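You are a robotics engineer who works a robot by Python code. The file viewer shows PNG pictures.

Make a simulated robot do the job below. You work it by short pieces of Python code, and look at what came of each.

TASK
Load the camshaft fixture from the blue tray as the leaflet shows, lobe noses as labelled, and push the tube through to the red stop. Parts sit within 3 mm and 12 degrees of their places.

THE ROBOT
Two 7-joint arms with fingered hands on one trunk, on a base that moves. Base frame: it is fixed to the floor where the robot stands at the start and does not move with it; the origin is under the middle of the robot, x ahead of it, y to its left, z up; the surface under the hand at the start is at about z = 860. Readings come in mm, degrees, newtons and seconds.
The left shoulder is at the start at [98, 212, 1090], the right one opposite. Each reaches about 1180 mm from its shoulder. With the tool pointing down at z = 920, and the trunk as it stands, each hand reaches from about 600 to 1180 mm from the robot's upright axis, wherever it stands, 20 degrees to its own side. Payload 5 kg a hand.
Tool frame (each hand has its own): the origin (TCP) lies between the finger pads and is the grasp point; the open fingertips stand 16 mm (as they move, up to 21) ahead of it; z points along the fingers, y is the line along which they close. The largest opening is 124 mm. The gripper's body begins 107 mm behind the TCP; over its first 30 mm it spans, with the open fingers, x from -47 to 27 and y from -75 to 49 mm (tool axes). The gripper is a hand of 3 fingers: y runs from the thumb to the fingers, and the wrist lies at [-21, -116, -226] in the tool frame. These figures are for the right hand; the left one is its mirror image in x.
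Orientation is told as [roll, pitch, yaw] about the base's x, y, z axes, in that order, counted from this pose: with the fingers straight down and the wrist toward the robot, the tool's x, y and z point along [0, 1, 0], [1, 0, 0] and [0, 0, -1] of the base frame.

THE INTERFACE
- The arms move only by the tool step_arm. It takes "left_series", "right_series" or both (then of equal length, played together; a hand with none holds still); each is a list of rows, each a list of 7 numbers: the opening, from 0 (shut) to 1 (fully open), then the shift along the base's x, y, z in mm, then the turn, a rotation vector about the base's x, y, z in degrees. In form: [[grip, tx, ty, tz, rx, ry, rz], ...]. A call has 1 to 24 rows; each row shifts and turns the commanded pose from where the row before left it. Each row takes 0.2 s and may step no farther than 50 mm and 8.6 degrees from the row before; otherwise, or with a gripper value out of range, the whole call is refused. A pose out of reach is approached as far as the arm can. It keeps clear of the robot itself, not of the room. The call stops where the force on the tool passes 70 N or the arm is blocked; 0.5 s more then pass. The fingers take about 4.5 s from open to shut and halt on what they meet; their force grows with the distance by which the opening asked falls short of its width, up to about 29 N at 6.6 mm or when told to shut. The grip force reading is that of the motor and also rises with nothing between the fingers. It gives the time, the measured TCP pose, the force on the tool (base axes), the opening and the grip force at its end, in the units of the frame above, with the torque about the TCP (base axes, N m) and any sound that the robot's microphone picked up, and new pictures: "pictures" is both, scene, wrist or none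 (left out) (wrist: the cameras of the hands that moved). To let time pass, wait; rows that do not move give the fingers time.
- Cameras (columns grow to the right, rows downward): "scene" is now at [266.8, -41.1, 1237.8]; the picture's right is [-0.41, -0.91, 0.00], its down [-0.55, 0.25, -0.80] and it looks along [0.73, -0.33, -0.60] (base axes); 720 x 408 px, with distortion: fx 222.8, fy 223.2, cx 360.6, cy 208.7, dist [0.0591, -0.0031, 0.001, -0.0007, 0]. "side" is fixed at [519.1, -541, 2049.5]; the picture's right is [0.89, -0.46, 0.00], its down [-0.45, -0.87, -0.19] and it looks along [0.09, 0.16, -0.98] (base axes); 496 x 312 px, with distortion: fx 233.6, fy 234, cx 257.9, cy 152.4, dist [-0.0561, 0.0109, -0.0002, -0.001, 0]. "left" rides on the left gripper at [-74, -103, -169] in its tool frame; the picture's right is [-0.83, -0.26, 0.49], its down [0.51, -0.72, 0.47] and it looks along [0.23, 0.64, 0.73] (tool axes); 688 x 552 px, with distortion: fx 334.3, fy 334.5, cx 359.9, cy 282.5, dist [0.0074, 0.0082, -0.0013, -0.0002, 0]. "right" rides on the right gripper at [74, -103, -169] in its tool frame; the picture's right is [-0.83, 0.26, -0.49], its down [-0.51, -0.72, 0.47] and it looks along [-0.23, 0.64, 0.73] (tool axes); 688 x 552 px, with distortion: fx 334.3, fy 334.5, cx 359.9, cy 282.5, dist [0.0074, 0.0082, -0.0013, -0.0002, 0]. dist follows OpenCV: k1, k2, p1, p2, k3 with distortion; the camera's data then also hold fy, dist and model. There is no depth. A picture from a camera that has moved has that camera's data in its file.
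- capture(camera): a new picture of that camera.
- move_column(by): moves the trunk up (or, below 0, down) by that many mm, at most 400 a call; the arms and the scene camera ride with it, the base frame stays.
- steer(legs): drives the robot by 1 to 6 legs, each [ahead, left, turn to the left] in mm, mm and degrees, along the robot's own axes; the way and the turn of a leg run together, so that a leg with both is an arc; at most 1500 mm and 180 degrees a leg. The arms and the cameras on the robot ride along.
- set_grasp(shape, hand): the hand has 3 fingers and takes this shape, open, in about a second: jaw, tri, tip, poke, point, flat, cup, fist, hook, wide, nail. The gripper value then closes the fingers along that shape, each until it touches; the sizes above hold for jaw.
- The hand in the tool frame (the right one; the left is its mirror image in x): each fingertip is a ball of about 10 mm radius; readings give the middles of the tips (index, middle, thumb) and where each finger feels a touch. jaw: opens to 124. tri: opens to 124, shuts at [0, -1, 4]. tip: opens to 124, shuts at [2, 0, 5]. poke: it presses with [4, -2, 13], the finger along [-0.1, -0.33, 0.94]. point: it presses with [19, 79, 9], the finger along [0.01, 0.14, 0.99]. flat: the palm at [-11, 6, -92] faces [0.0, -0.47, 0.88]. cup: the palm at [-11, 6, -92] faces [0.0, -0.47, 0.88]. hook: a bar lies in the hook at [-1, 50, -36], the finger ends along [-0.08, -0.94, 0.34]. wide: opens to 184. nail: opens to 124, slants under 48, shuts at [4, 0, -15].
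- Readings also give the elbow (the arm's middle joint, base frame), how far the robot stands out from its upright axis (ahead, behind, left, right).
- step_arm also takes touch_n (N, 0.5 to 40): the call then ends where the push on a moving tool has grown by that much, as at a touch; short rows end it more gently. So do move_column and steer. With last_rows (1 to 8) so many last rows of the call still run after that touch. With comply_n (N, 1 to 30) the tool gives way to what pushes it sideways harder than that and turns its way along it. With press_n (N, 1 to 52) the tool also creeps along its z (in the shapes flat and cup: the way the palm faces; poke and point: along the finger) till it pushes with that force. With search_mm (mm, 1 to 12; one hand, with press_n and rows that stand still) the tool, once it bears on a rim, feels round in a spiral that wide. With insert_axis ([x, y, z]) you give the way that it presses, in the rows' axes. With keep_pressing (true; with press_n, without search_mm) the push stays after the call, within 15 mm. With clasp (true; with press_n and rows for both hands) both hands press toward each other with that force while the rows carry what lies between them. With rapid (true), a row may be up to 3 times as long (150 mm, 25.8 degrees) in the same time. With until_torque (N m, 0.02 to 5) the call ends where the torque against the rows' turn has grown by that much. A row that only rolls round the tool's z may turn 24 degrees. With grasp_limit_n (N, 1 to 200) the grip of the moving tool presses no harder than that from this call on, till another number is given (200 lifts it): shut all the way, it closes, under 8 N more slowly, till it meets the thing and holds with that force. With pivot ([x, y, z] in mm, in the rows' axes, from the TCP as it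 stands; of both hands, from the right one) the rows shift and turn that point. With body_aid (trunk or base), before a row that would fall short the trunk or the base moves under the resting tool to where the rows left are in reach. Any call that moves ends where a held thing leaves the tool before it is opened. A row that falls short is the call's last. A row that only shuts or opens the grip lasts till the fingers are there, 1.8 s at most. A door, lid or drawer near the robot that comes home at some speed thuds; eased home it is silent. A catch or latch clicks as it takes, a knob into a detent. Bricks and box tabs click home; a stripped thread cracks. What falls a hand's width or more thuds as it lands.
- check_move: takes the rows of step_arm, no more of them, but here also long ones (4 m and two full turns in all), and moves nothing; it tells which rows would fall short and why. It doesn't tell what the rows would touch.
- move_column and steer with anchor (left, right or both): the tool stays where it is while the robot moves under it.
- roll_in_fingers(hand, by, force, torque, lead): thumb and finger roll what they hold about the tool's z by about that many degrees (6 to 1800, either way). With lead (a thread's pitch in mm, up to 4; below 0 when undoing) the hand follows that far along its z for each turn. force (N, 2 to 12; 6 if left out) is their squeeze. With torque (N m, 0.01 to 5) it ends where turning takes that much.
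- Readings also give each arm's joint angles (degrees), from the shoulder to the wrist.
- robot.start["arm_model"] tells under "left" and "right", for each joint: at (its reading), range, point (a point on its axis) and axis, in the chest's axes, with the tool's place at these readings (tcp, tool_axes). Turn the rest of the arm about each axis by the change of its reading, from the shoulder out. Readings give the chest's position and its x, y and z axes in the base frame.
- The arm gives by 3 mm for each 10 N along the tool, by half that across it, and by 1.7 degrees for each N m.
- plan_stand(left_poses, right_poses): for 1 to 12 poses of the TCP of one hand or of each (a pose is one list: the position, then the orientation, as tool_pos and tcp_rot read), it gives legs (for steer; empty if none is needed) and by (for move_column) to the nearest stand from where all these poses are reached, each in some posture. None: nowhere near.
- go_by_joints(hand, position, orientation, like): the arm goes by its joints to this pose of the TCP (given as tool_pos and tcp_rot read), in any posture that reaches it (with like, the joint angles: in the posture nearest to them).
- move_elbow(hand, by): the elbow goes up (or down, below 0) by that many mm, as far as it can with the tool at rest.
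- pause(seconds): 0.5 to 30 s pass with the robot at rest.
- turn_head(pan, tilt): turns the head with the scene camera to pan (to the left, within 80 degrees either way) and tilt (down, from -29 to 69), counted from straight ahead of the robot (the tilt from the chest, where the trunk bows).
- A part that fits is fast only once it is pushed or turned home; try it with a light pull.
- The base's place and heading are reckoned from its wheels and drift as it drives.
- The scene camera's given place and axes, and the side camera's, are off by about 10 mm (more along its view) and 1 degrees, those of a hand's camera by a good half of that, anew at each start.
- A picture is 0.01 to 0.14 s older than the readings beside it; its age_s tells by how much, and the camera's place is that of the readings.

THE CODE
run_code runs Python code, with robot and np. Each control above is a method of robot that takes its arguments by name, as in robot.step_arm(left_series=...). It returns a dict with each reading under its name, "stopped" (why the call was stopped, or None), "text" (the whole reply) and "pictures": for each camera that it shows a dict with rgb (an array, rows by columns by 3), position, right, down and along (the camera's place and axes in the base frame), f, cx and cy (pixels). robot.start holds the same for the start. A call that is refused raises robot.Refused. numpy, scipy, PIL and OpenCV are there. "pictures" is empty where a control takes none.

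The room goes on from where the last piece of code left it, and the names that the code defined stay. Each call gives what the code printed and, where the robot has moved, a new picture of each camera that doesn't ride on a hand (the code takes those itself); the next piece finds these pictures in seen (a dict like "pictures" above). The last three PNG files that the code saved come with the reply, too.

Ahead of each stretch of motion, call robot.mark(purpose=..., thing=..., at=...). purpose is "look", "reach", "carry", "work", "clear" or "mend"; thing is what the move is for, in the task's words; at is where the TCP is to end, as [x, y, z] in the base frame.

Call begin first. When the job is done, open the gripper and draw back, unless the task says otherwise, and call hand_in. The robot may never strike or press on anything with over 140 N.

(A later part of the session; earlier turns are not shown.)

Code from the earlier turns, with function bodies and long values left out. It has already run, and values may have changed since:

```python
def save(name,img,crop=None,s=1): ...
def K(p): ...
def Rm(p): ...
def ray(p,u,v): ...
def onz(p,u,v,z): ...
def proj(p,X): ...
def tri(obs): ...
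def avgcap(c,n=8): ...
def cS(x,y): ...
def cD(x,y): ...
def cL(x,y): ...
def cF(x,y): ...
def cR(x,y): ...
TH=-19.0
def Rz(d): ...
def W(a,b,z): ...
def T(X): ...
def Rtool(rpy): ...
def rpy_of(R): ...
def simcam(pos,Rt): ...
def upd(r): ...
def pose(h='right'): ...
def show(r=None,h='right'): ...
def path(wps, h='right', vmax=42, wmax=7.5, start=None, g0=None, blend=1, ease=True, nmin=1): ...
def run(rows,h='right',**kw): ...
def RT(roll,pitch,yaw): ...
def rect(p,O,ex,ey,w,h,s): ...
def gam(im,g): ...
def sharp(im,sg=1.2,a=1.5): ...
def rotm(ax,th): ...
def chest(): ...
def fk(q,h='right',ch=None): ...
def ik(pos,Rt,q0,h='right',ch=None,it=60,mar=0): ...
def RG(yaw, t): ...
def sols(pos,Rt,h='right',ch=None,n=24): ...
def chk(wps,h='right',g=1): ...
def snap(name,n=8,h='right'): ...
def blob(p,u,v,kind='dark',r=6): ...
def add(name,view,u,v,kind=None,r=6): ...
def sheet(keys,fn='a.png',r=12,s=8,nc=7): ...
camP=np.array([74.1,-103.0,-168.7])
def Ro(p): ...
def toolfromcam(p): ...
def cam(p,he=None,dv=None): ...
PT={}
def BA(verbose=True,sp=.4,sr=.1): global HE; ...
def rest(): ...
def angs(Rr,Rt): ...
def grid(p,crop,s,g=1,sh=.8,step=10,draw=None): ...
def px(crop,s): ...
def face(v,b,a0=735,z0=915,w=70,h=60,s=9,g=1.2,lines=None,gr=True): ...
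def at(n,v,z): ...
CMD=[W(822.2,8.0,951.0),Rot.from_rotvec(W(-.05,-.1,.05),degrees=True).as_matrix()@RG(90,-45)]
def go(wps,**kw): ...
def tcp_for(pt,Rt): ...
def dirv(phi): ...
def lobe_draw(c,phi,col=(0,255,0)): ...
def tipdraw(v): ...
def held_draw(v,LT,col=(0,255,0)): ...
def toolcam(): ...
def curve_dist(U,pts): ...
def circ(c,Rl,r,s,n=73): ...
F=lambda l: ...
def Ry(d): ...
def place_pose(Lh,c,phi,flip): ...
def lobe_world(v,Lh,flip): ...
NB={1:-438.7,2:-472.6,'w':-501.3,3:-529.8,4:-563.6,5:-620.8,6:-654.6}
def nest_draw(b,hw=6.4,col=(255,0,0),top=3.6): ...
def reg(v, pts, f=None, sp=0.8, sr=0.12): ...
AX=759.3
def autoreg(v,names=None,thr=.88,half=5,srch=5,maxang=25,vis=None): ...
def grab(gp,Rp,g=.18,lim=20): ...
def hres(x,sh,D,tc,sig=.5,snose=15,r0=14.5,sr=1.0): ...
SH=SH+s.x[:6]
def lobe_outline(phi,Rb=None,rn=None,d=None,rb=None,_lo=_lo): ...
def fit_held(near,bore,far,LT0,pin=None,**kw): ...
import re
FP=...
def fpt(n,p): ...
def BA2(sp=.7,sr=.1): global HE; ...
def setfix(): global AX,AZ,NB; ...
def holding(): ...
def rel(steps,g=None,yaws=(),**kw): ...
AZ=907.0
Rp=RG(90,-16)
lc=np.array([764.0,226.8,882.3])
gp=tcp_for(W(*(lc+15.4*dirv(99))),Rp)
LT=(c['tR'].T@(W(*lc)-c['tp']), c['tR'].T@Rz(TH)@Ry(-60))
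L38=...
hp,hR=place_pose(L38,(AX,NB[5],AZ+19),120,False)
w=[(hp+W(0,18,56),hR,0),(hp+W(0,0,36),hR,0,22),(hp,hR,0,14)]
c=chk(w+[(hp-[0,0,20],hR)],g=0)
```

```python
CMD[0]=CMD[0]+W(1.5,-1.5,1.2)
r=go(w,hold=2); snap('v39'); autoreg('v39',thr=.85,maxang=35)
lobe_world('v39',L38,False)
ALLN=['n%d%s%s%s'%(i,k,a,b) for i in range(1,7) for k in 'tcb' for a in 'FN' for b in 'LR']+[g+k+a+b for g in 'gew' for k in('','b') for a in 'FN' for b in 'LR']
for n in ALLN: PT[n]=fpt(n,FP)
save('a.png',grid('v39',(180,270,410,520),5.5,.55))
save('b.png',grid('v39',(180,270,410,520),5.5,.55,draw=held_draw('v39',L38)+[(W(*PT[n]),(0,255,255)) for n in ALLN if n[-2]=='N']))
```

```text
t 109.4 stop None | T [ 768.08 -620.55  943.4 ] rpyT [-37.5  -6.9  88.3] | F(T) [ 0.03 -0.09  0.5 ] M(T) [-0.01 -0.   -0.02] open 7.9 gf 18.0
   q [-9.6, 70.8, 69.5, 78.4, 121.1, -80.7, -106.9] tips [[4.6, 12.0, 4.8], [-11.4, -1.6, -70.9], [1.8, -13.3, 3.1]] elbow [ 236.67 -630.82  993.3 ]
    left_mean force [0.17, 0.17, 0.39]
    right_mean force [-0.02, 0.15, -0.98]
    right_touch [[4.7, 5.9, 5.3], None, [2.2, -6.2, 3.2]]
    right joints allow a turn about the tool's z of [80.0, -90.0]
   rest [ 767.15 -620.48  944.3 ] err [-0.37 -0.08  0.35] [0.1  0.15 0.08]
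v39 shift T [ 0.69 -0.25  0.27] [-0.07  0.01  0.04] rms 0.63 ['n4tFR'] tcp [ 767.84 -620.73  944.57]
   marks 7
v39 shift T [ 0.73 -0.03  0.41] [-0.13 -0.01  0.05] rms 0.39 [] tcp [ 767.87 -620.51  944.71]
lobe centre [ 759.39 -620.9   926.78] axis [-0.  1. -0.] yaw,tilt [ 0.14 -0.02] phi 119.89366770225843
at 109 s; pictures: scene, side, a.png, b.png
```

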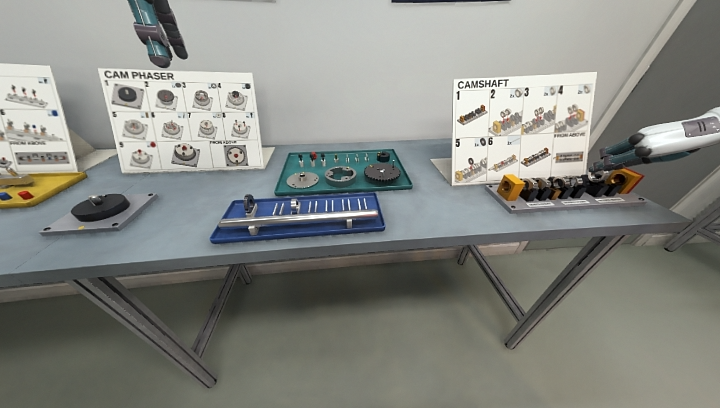

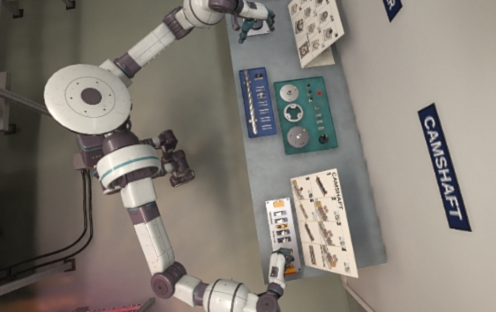

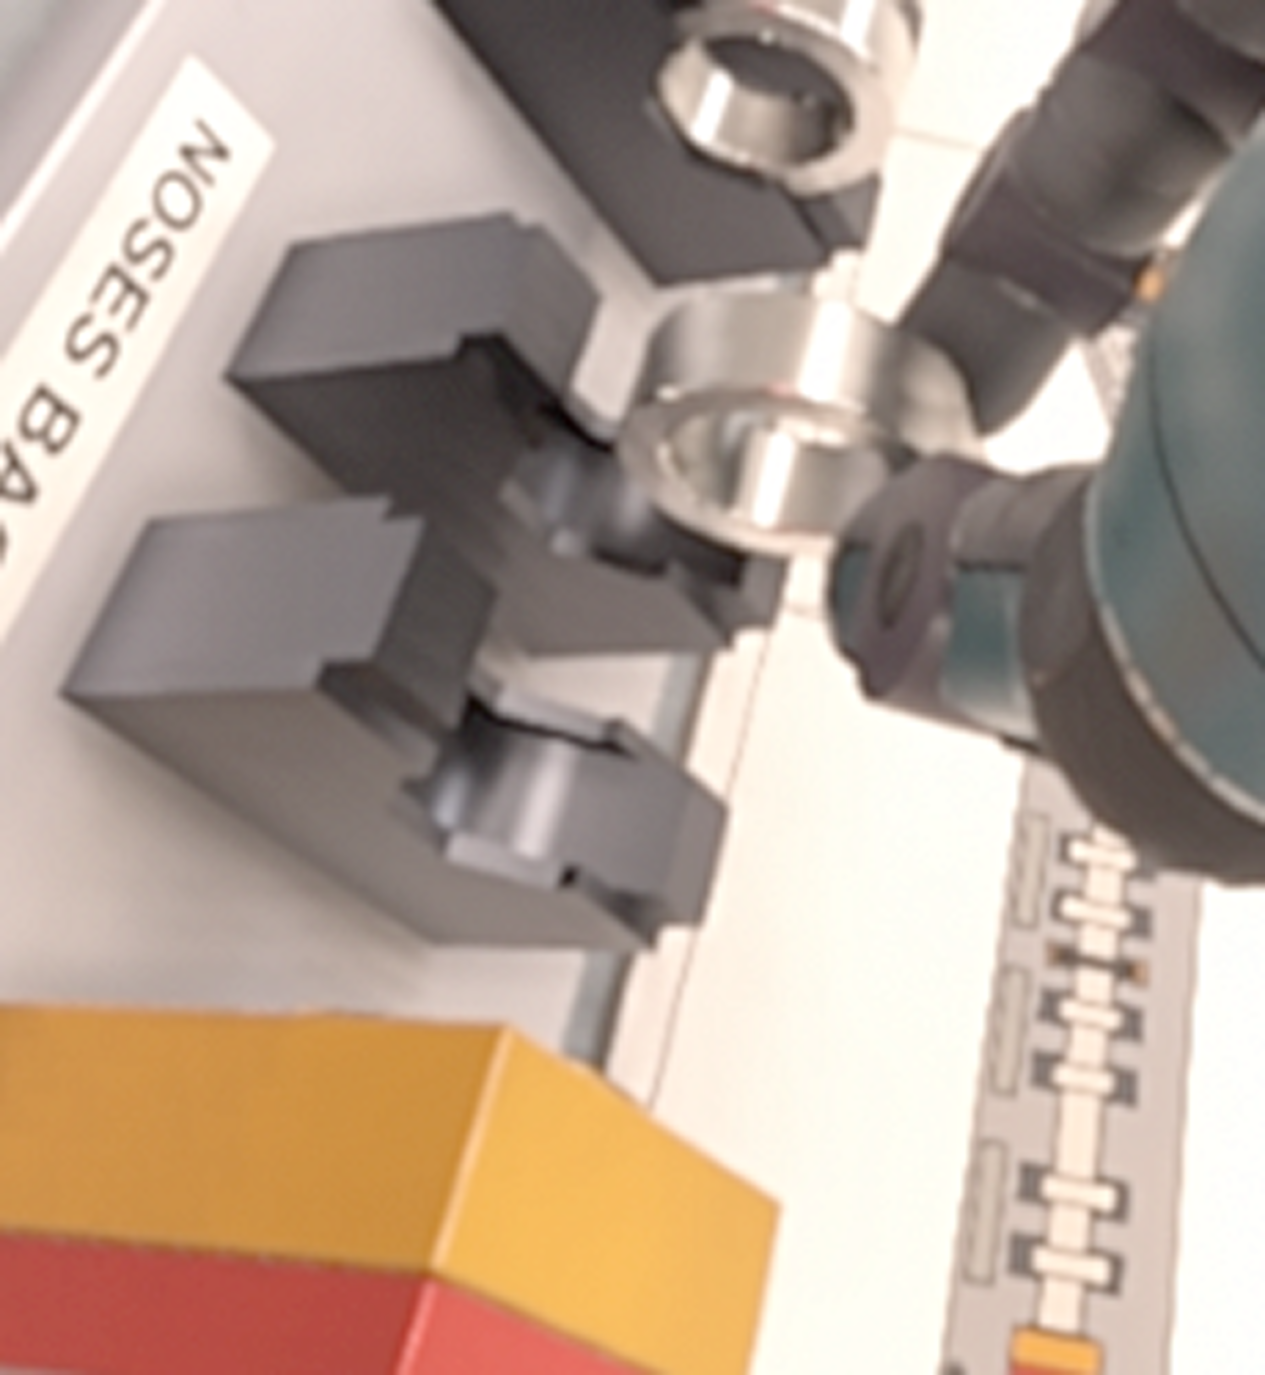

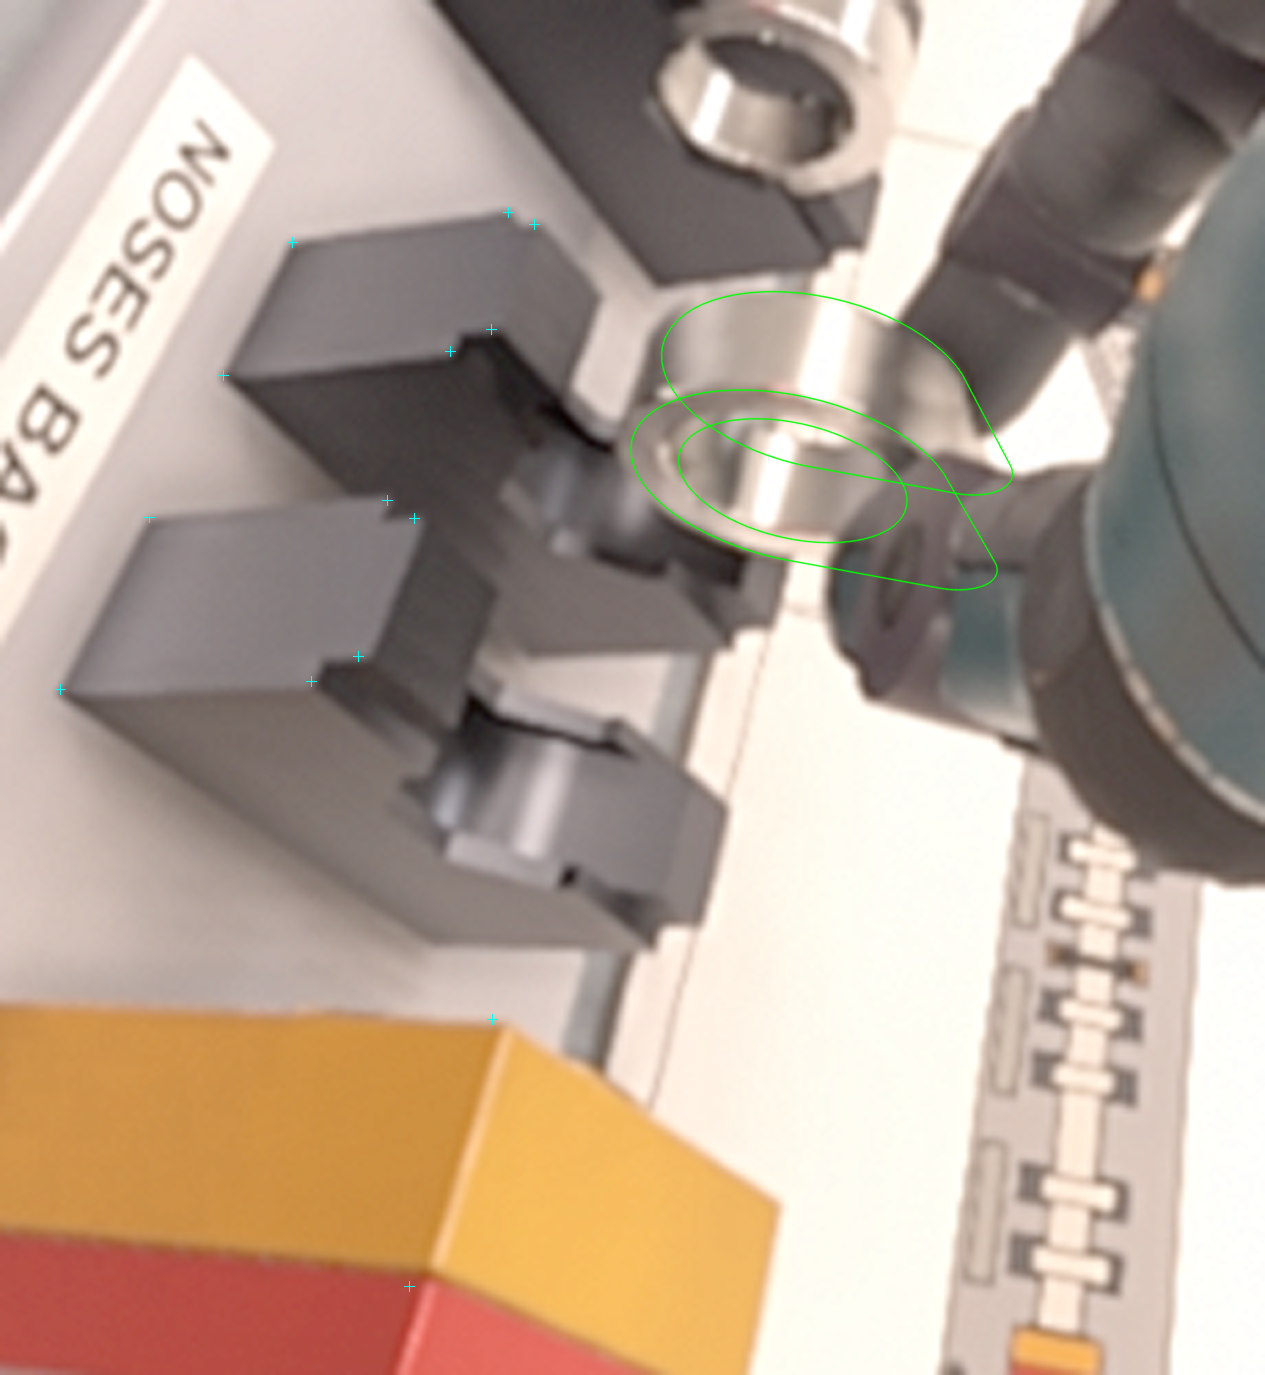

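```python
f=px((180,270),5.5)
for n,xy in dict(n5bNR=(222,377),n5bNL=(293,243),n5cNL=(514,211),n5tNL=(537,225),n5cNR=(454,352),n5tNR=(494,331),n6bNR=(57,692),n6bNL=(151,520),n6cNL=(391,497),n6tNL=(423,518),n6tNR=(365,658),n6cNR=(315,684),n6tFL=(730,805),n6tFR=(701,925),n6cFR=(657,951),n6bFR=(437,944),n5cFR=(731,649),n4bFR=(662,287),eNL=(507,1023),eNR=(432,1276),eFL=(783,1203)).items(): add(n,'v39',*f(*xy))
BA2(); setfix(); AZ=FP['zP']+30.7
for n in ALLN: PT[n]=fpt(n,FP)
L39=fit_held(F([(620,447),(640,410),(690,392),(760,390),(830,406),(642,492),(690,527),(750,550),(810,560)]),F([(668,455),(690,428),(750,417),(820,430),(700,497),(760,527)]),F([(665,315),(710,294),(770,287),(880,322),(955,380),(980,440)]),L38,np.array([3.2,-.3,4.1]),r0=16,sr=1.)
lobe_world('v39',L39,False)
save('b.png',grid('v39',(260,305,415,425),8,.6,draw=held_draw('v39',L39)+nest_draw(NB[5],top=1.7)))
```

```text
v0 [ 0.26  0.21 -0.16] rms 0.24 []
v1 [-0.7  -0.44  0.31] rms 0.47 ['wFR', 'wNL', 'wNR']
v10 [0.06 0.13 0.71] rms 0.22 []
v11 [ 1.24 -0.01 -0.68] rms 0.45 ['n2bNL', 'n2tFR', 'n5tFR']
v12 [ 0.37  1.03 -0.75] rms 0.51 ['wFL']
v13 [-0.4  -0.21  0.34] rms 0.47 ['n2tFR', 'wFL']
v14 [-0.06 -0.76  0.71] rms 0.34 []
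v15 [-0.4  -0.04 -0.12] rms 0.25 []
v16 [-0.54  0.64  0.58] rms 0.21 []
v18 [-0.57  0.87  0.67] rms 0.42 []
v19 [ 0.35 -0.07 -0.44] rms 0.49 ['n5bNL', 'n5tFR']
v2 [-0.15 -0.1   1.3 ] rms 0.32 []
v20 [ 0.49 -0.54 -1.24] rms 0.51 ['n5tFR']
v21 [-0.47  0.68 -0.22] rms 0.45 ['n4tFR', 'n5tFR']
v22 [-0.13 -0.25  0.12] rms 0.2 []
v26 [ 0.31  0.61 -0.83] rms 0.3 []
v27 [-0.69 -0.33 -0.59] rms 0.38 []
v28 [ 0.37 -0.95 -0.54] rms 0.37 []
v29 [-0.31  0.35  0.67] rms 0.34 []
v3 [-0.06 -0.11  0.55] rms 0.22 []
v30 [-0.53 -0.2  -0.23] rms 0.18 []
v33 [-0.2   0.03 -0.09] rms 0.29 []
v34 [ 0.1   0.08 -0.1 ] rms 0.39 []
v35 [-0.23  1.02 -0.05] rms 0.26 []
v36 [0.86 0.9  0.38] rms 0.18 []
v39 [ 0.53 -0.11 -0.78] rms 0.43 ['n6bNR']
v4 [-0.19  0.24 -0.7 ] rms 0.26 []
v5 [ 0.72 -0.04  0.14] rms 0.18 []
v6 [-0.41 -0.32  0.13] rms 0.16 []
v7 [-0.1  -1.02  0.29] rms 0.15 []
HE [-7.19  5.84  6.93  0.28  0.53  0.59] [0.34 0.32 0.78 0.06 0.06 0.05]
{'a0': (758.94, 0.21), 'La': (30.7, 0.06), 'zP': (875.35, 0.82), 'zT': (907.75, 0.81), 'zC': (903.65, 0.82), 'zW': (901.41, 0.81), 'zG': (927.69, 0.81), 'b1': (-438.79, 0.2), 'pl': (33.87, 0.08), 'pc': (91.11, 0.15), 'bw': (-501.54, 0.21), 'hs': (6.55, 0.05), 'hc': (8.73, 0.05), 'hw': (7.49, 0.13), 'hwi': (4.03, 0.1), 'Li': (23.7, 0.1), 'Lg': (23.75, 0.09), 'bgL': (-382.18, 0.26), 'bgR': (-406.5, 0.23), 'beL': (-687.13, 0.4), 'beR': (-703.0, 0.42), 'Lh': (51.1, 0.12), 'bhL': (-380.74, 0.23), 'bhR': (-712.36, 0.57), 'yaw': (-0.89, 0.88)}
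758.941183455116 905.3483996728203 {1: np.float64(-438.7875911339455), 2: np.float64(-472.6541998632232), 3: np.float64(-529.90023381248), 4: np.float64(-563.7668425417577), 5: np.float64(-621.0128764910146), 6: np.float64(-654.8794852202923), 'w': np.float64(-501.53663328244977)}
centre [18.91 -2.73 10.08] axis [0.11 0.99 0.06] x [ 1.4   0.02  1.17 -0.49 -0.96 -3.97] 
 sd [0.31 0.47 0.96 0.54 0.88 2.15] rms 0.3706240865165148 pinch r,phi 16.984664241859683 32.56526317145258 0.22650729565073013
lobe centre [ 758.82 -620.66  923.81] axis [-0.02  1.    0.  ] yaw,tilt [1.16 0.01] phi 116.07118056646482
at 109 s; pictures: b.png
```

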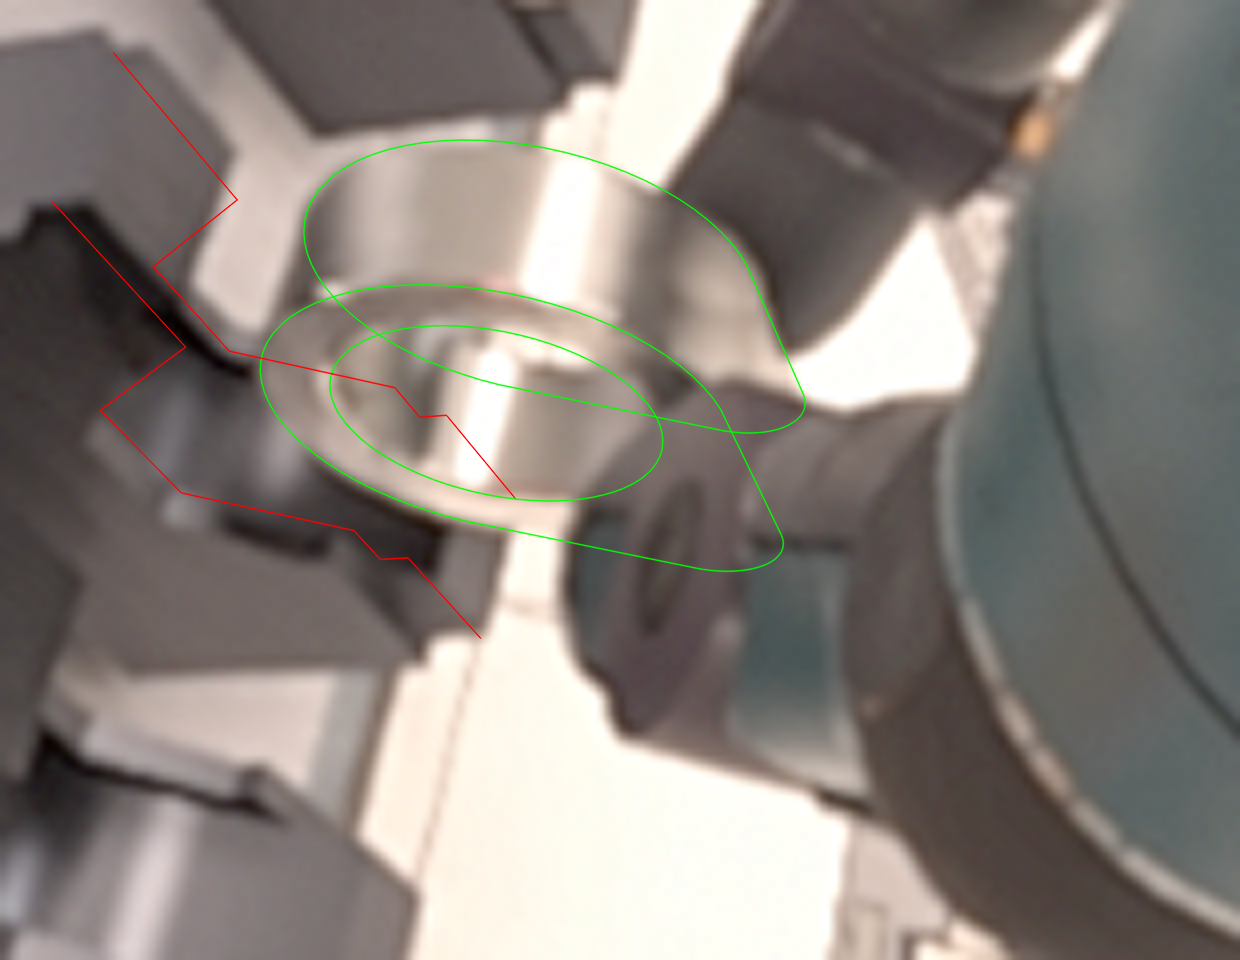

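```python
r=rel([(0,-.3,-1.5),(0,-.3,-2),(0,0,-2)]+[(0,0,-1.45)]*7+[(0,0,0)]*2,yaws=(-.5,-.5),touch_n=3.5)
snap('v40'); autoreg('v40'); lobe_world('v40',L39,False)
save('a.png',grid('v40',(210,270,420,470),6,.55))
```

```text
t 111.6 stop stopped in row 9 (right hand): the force on the tool changed by as much as was asked; the commanded pose now lies on the row's line, as far along as the tool got | T [ 766.97 -621.03  934.7 ] rpyT [-37.3  -6.9  87.3] | F(T) [1.11 0.17 0.3 ] M(T) [0.01 0.01 0.03] open 8.4 gf 17.3
   q [-9.3, 70.2, 68.6, 78.8, 120.7, -79.6, -106.8] tips [[4.6, 12.0, 4.8], [-11.4, -1.6, -70.9], [1.8, -13.3, 3.1]] elbow [ 232.65 -631.14  987.3 ]
    right_touch [[4.2, 7.0, 5.3], None, [1.8, -6.2, 3.1]]
    right joints allow a turn about the tool's z of [80.0, -90.0]
    stopped in row 9 (right hand) the force on the tool changed by as much as was asked; the commanded pose now lies on the row's line, as far along as the tool got
   rest [ 768.43 -621.76  934.49] cmd [ 767.7  -621.39  934.59]
v40 shift T [-0.16  0.66  0.13] [ 0.09 -0.02  0.03] rms 0.61 ['eNL', 'eNR', 'n6bNR'] tcp [ 768.27 -621.1   934.62]
   marks 23
v40 shift T [-0.14  0.72  0.07] [ 0.07 -0.02  0.01] rms 0.43 [] tcp [ 768.29 -621.03  934.56]
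lobe centre [ 759.36 -620.98  914.89] axis [-0.01  1.    0.  ] yaw,tilt [0.37 0.  ] phi 115.86581400973633
at 112 s; pictures: scene, side, a.png
```

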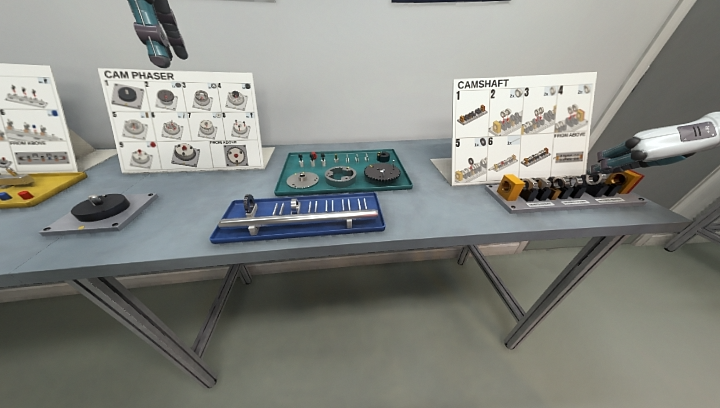

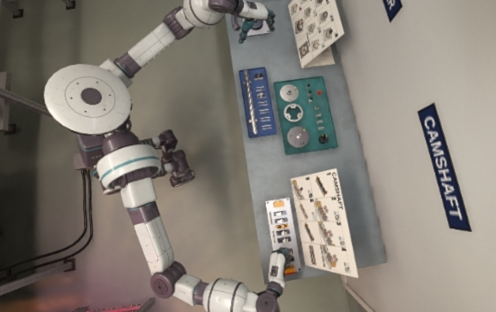

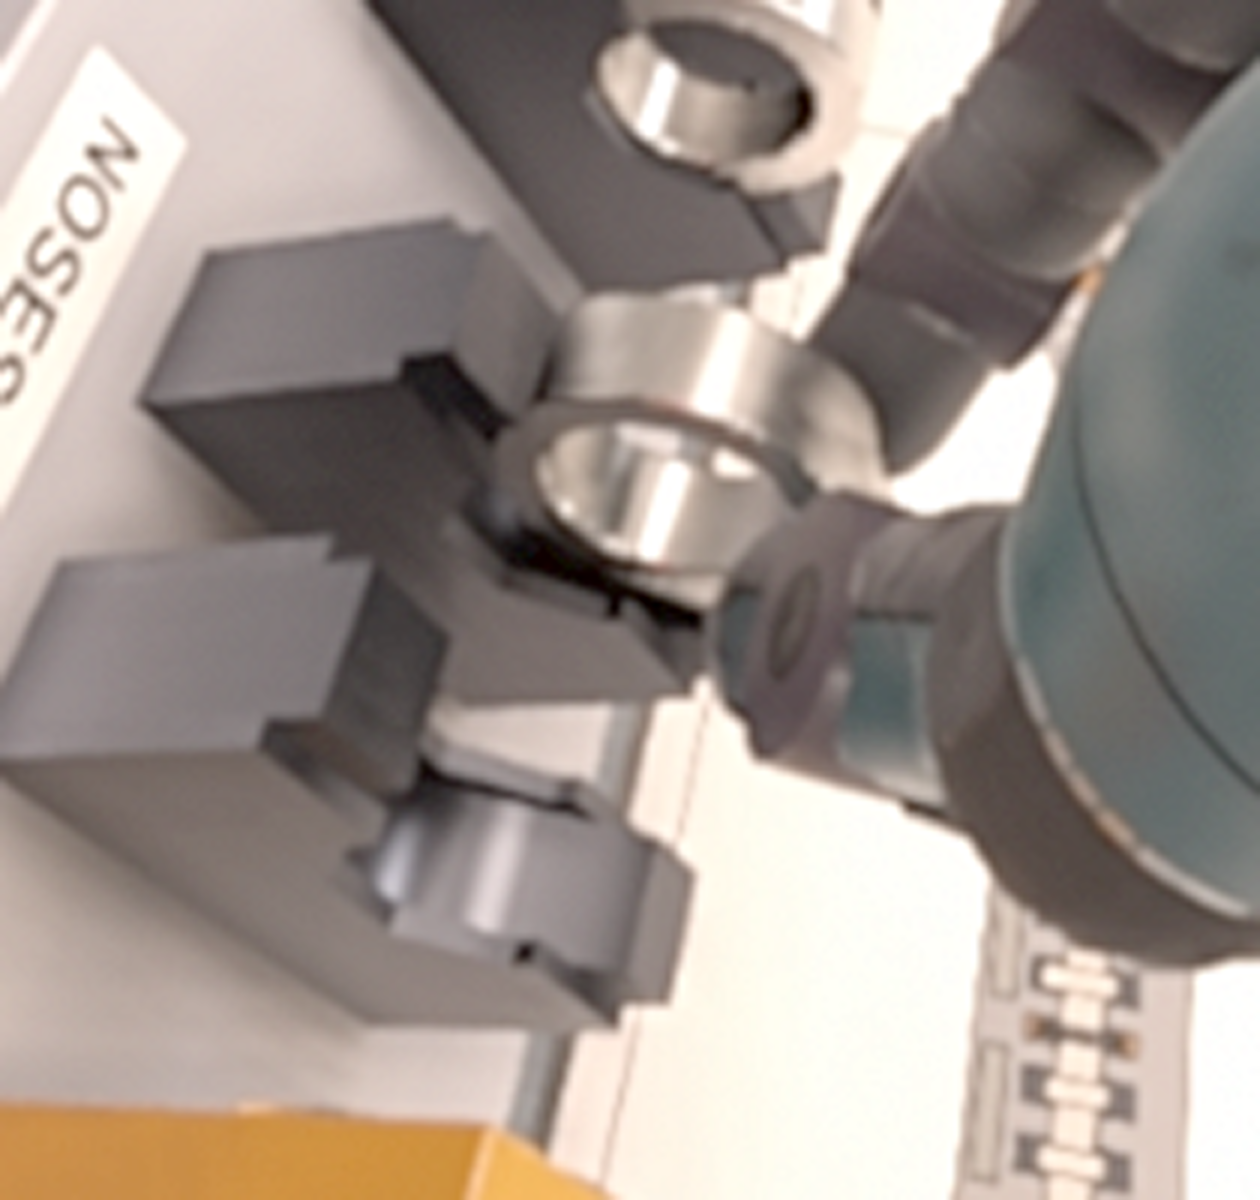

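```python
f=px((210,270),6)
L40=fit_held(F([(490,468),(512,428),(565,403),(640,400),(720,425),(780,460),(505,510),(550,553),(620,587),(690,607)]),F([(535,470),(560,435),(630,420),(700,438),(760,472),(565,525),(620,558),(690,572)]),F([(575,308),(620,292),(690,298),(770,330),(830,365),(868,410),(888,475)]),L39,np.array([3.2,0,4.1]),r0=16.5,sr=.8)
lobe_world('v40',L40,False)
save('b.png',grid('v40',(260,305,415,425),9,.5,draw=held_draw('v40',L40)+nest_draw(NB[5],top=1.7)))
save('a.png',grid('v40',(265,310,365,395),13,.45))
```

```text
centre [20.21 -1.89  9.67] axis [0.07 0.99 0.1 ] x [ 1.3   0.85 -0.41  2.05  2.8   3.1 ] 
 sd [0.29 0.47 0.93 0.66 1.05 2.29] rms 0.7541049141603272 pinch r,phi 18.0004075391697 27.129872420241764 0.19385014009055515
lobe centre [ 758.12 -620.03  914.53] axis [0.05 1.   0.  ] yaw,tilt [-3.08  0.08] phi 118.5816869293365
at 112 s; pictures: b.png, a.png
```

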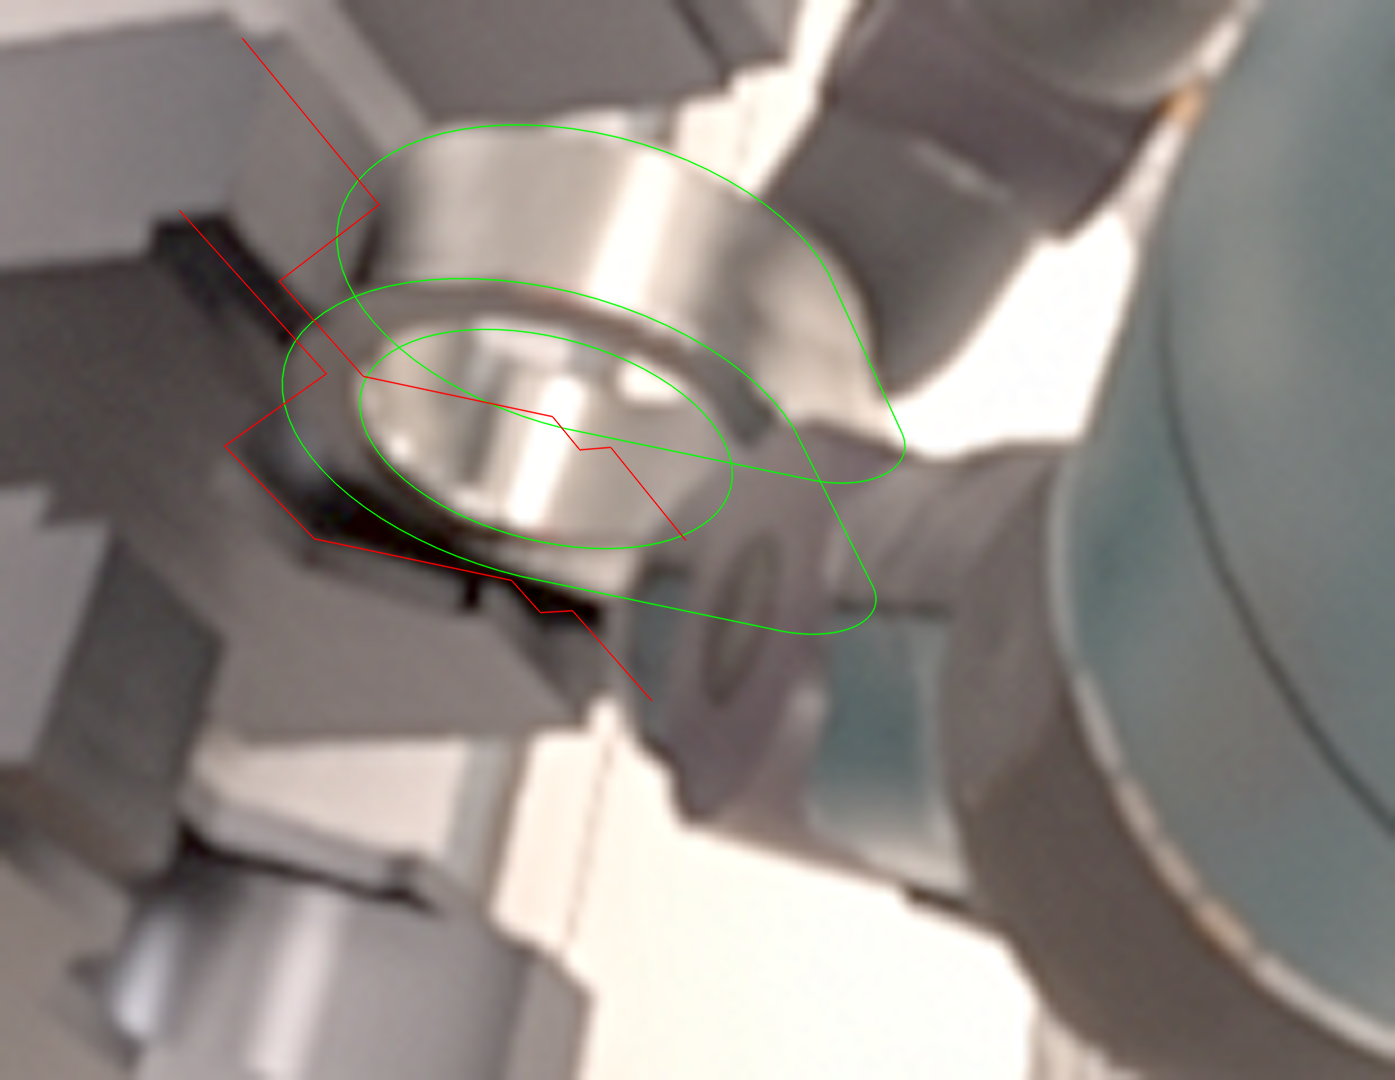

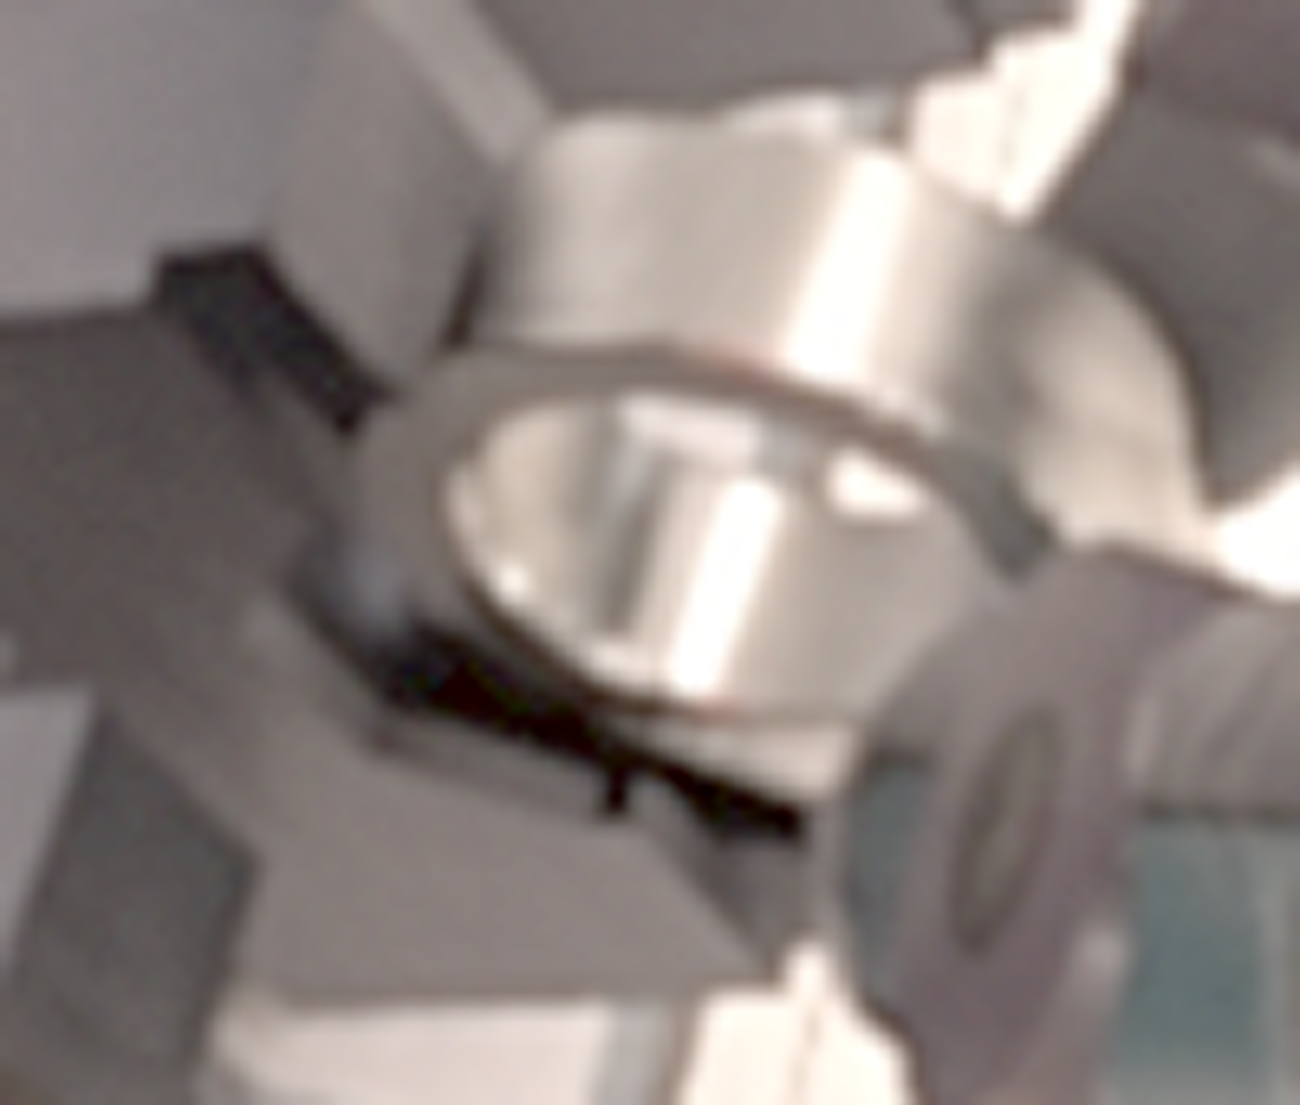

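```python
r=rel([(.4,-.7,.6),(.3,-.7,0),(0,-.1,-.6)]+[(0,0,-1.1)]*6+[(0,0,0)]*2,yaws=(.8,.7),touch_n=3.5)
snap('v41'); autoreg('v41'); lobe_world('v41',L40,False)
save('a.png',grid('v41',(210,270,420,470),6,.55))
```

```text
t 114.1 stop stopped in row 10 (right hand): the force on the tool changed by as much as was asked; the commanded pose now lies on the row's line, as far along as the tool got | T [ 768.36 -623.2   929.9 ] rpyT [-37.5  -7.1  88.6] | F(T) [-0.77  1.    0.5 ] M(T) [ 0.05 -0.02  0.02] open 8.5 gf 17.9
   q [-8.7, 70.7, 67.6, 77.4, 121.5, -80.6, -108.7] tips [[4.6, 12.0, 4.8], [-11.4, -1.6, -70.9], [1.8, -13.3, 3.1]] elbow [ 237.61 -633.24  989.7 ]
    right_touch [[4.8, 6.6, 4.9], None, [2.3, -6.3, 3.2]]
    right joints allow a turn about the tool's z of [80.0, -90.0]
    stopped in row 10 (right hand) the force on the tool changed by as much as was asked; the commanded pose now lies on the row's line, as far along as the tool got
   rest [ 767.44 -624.43  930.47] cmd [ 767.9  -623.81  930.18]
v41 shift T [ 1.31  0.94 -0.16] [ 0.11 -0.04 -0.04] rms 0.66 ['n4cFR', 'n5tNL', 'n6tNL', 'n6bNR'] tcp [ 768.74 -623.49  930.31]
   marks 21
v41 shift T [ 1.31  0.94 -0.22] [ 0.1  -0.01 -0.04] rms 0.45 [] tcp [ 768.75 -623.49  930.25]
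lobe centre [ 758.61 -622.7   910.2 ] axis [0.03 1.   0.  ] yaw,tilt [-1.8   0.12] phi 118.69741457352409
at 114 s; pictures: scene, side, a.png
```

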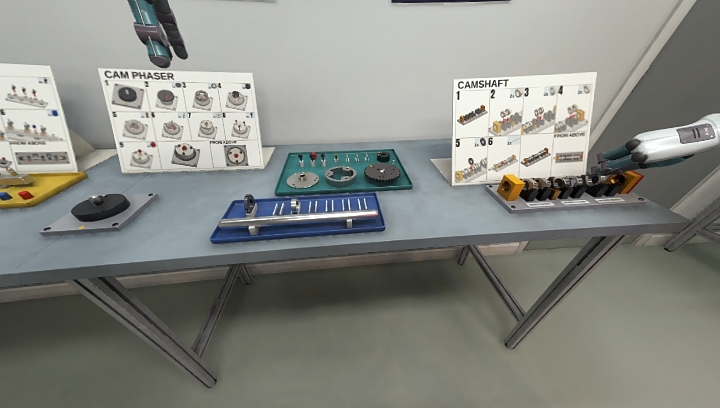

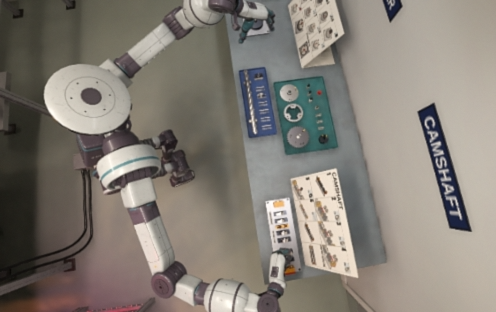

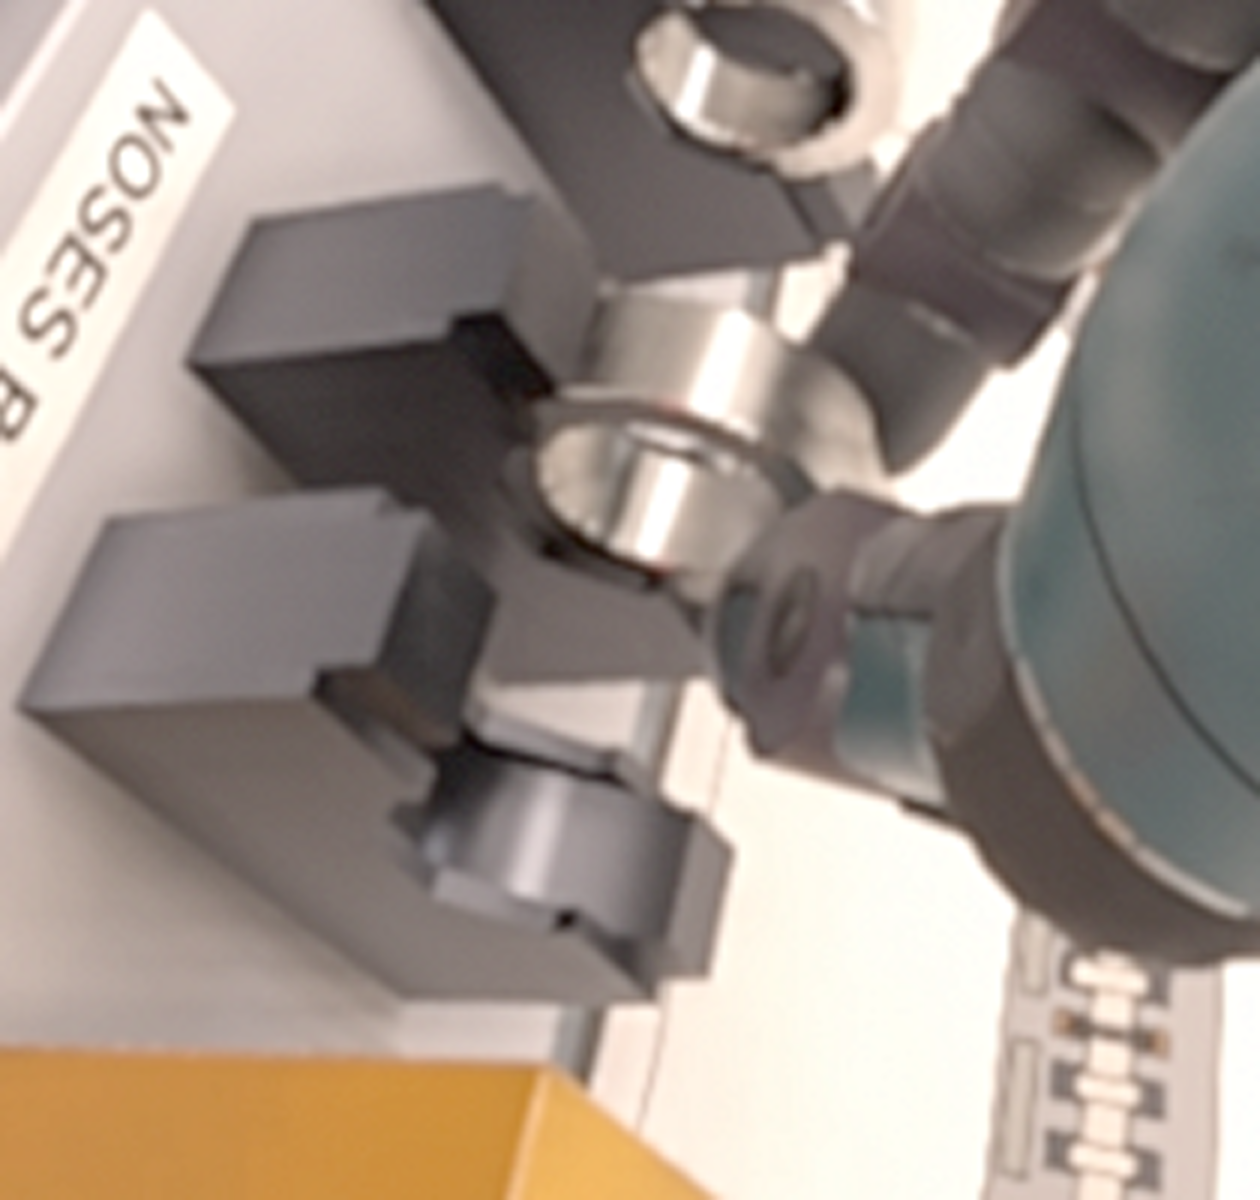

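```python
r=rel([(-.3,.7,-.8,0),(0,.3,-1.2,0),(0,0,0,0)])
robot.mark(purpose='clear',thing='fifth cam lobe, now in its nest',at=(CMD[0]+W(-4,0,44)).tolist())
r=rel([(0,0,0,.17),(0,0,0,.17),(0,0,6,.17),(-2,0,16,.17),(-2,3,22,.18)])
snap('v42'); autoreg('v42')
save('a.png',grid('v42',(170,270,380,480),6,.55,draw=lobe_draw(np.array([AX,NB[5],AZ]),120)+lobe_draw(np.array([AX,NB[4],AZ]),0)))
Rp=RG(90,-34); lc=np.array([763.9,182.5,881.6]); gp=tcp_for(W(*(lc+15.2*dirv(101))),Rp); print(T(gp),[PT[n] for n in('r2n','l2f','r3n','r1f')])
c=cam('v42'); CMD[0],CMD[1]=c['tp'],c['tR']
w=[(W(758,-560,1000),RG(88,32),.18),(W(765,-200,1000),RG(90,0),.18),(gp+W(8,-35,78),RG(90,-32),.18),(gp+W(9,0,50),Rp,.18),(gp+W(7,0,25),Rp,.18,18)]
c=chk(w+[(gp,Rp),(gp+[0,0,60],Rp)]); print(c['text'],len(path(w,start=CMD,wmax=8.5,vmax=46)))
```

```text
t 114.8 stop None | T [ 765.57 -622.79  927.8 ] rpyT [-37.5  -7.1  88.6] | F(T) [-0.96  0.94  0.5 ] M(T) [-0.03  0.03 -0.01] open 8.5 gf 18.4
   q [-8.7, 70.5, 67.6, 77.6, 121.4, -80.5, -108.7] tips [[4.6, 12.0, 4.8], [-11.4, -1.6, -70.9], [1.8, -13.3, 3.1]] elbow [ 234.26 -630.27  987.9 ]
    right_touch [[4.4, 5.9, 5.2], None, [2.1, -6.4, 3.0]]
    right joints allow a turn about the tool's z of [80.0, -90.0]
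   rest [ 766.42 -622.82  928.87] cmd [ 767.6  -622.81  928.18]
t 117.1 stop None | T [ 762.61 -620.63  972.4 ] rpyT [-37.3  -6.9  88.6] | F(T) [-0.91 -0.42 -0.1 ] M(T) [ 0.02 -0.   -0.01] open 23.4 gf 0.0
   q [-7.6, 71.5, 71.4, 78.3, 119.8, -83.7, -104.6] tips [[2.4, 20.9, 4.7], [-12.5, -4.2, -57.1], [-0.1, -21.8, 2.6]] elbow [ 244.12 -630.05  994.4 ]
    right joints allow a turn about the tool's z of [80.0, -90.0]
   rest [ 763.77 -620.09  972.9 ] cmd [ 763.6  -619.81  972.18]
v42 shift T [ 0.06  0.5  -0.19] [ 0.08 -0.1   0.  ] rms 0.45 ['eNR', 'n3tNR'] tcp [ 763.83 -619.59  972.72]
   marks 19
v42 shift T [ 0.15  0.65 -0.26] [ 0.03 -0.06  0.02] rms 0.39 [] tcp [ 763.92 -619.43  972.64]
[782.52 182.5  886.95] [array([745.07, 173.3 , 873.17]), array([789.69, 188.64, 873.24]), array([744.88, 128.77, 872.78]), array([789.82, 217.89, 872.59])]
every row is in reach
right fingertips at the last pose, as now bent (base frame): [[803.0, -60.0, 943.0], [839.0, -99.0, 986.0], [791.0, -102.0, 943.0]] 21
at 117 s; pictures: scene, side, a.png
```

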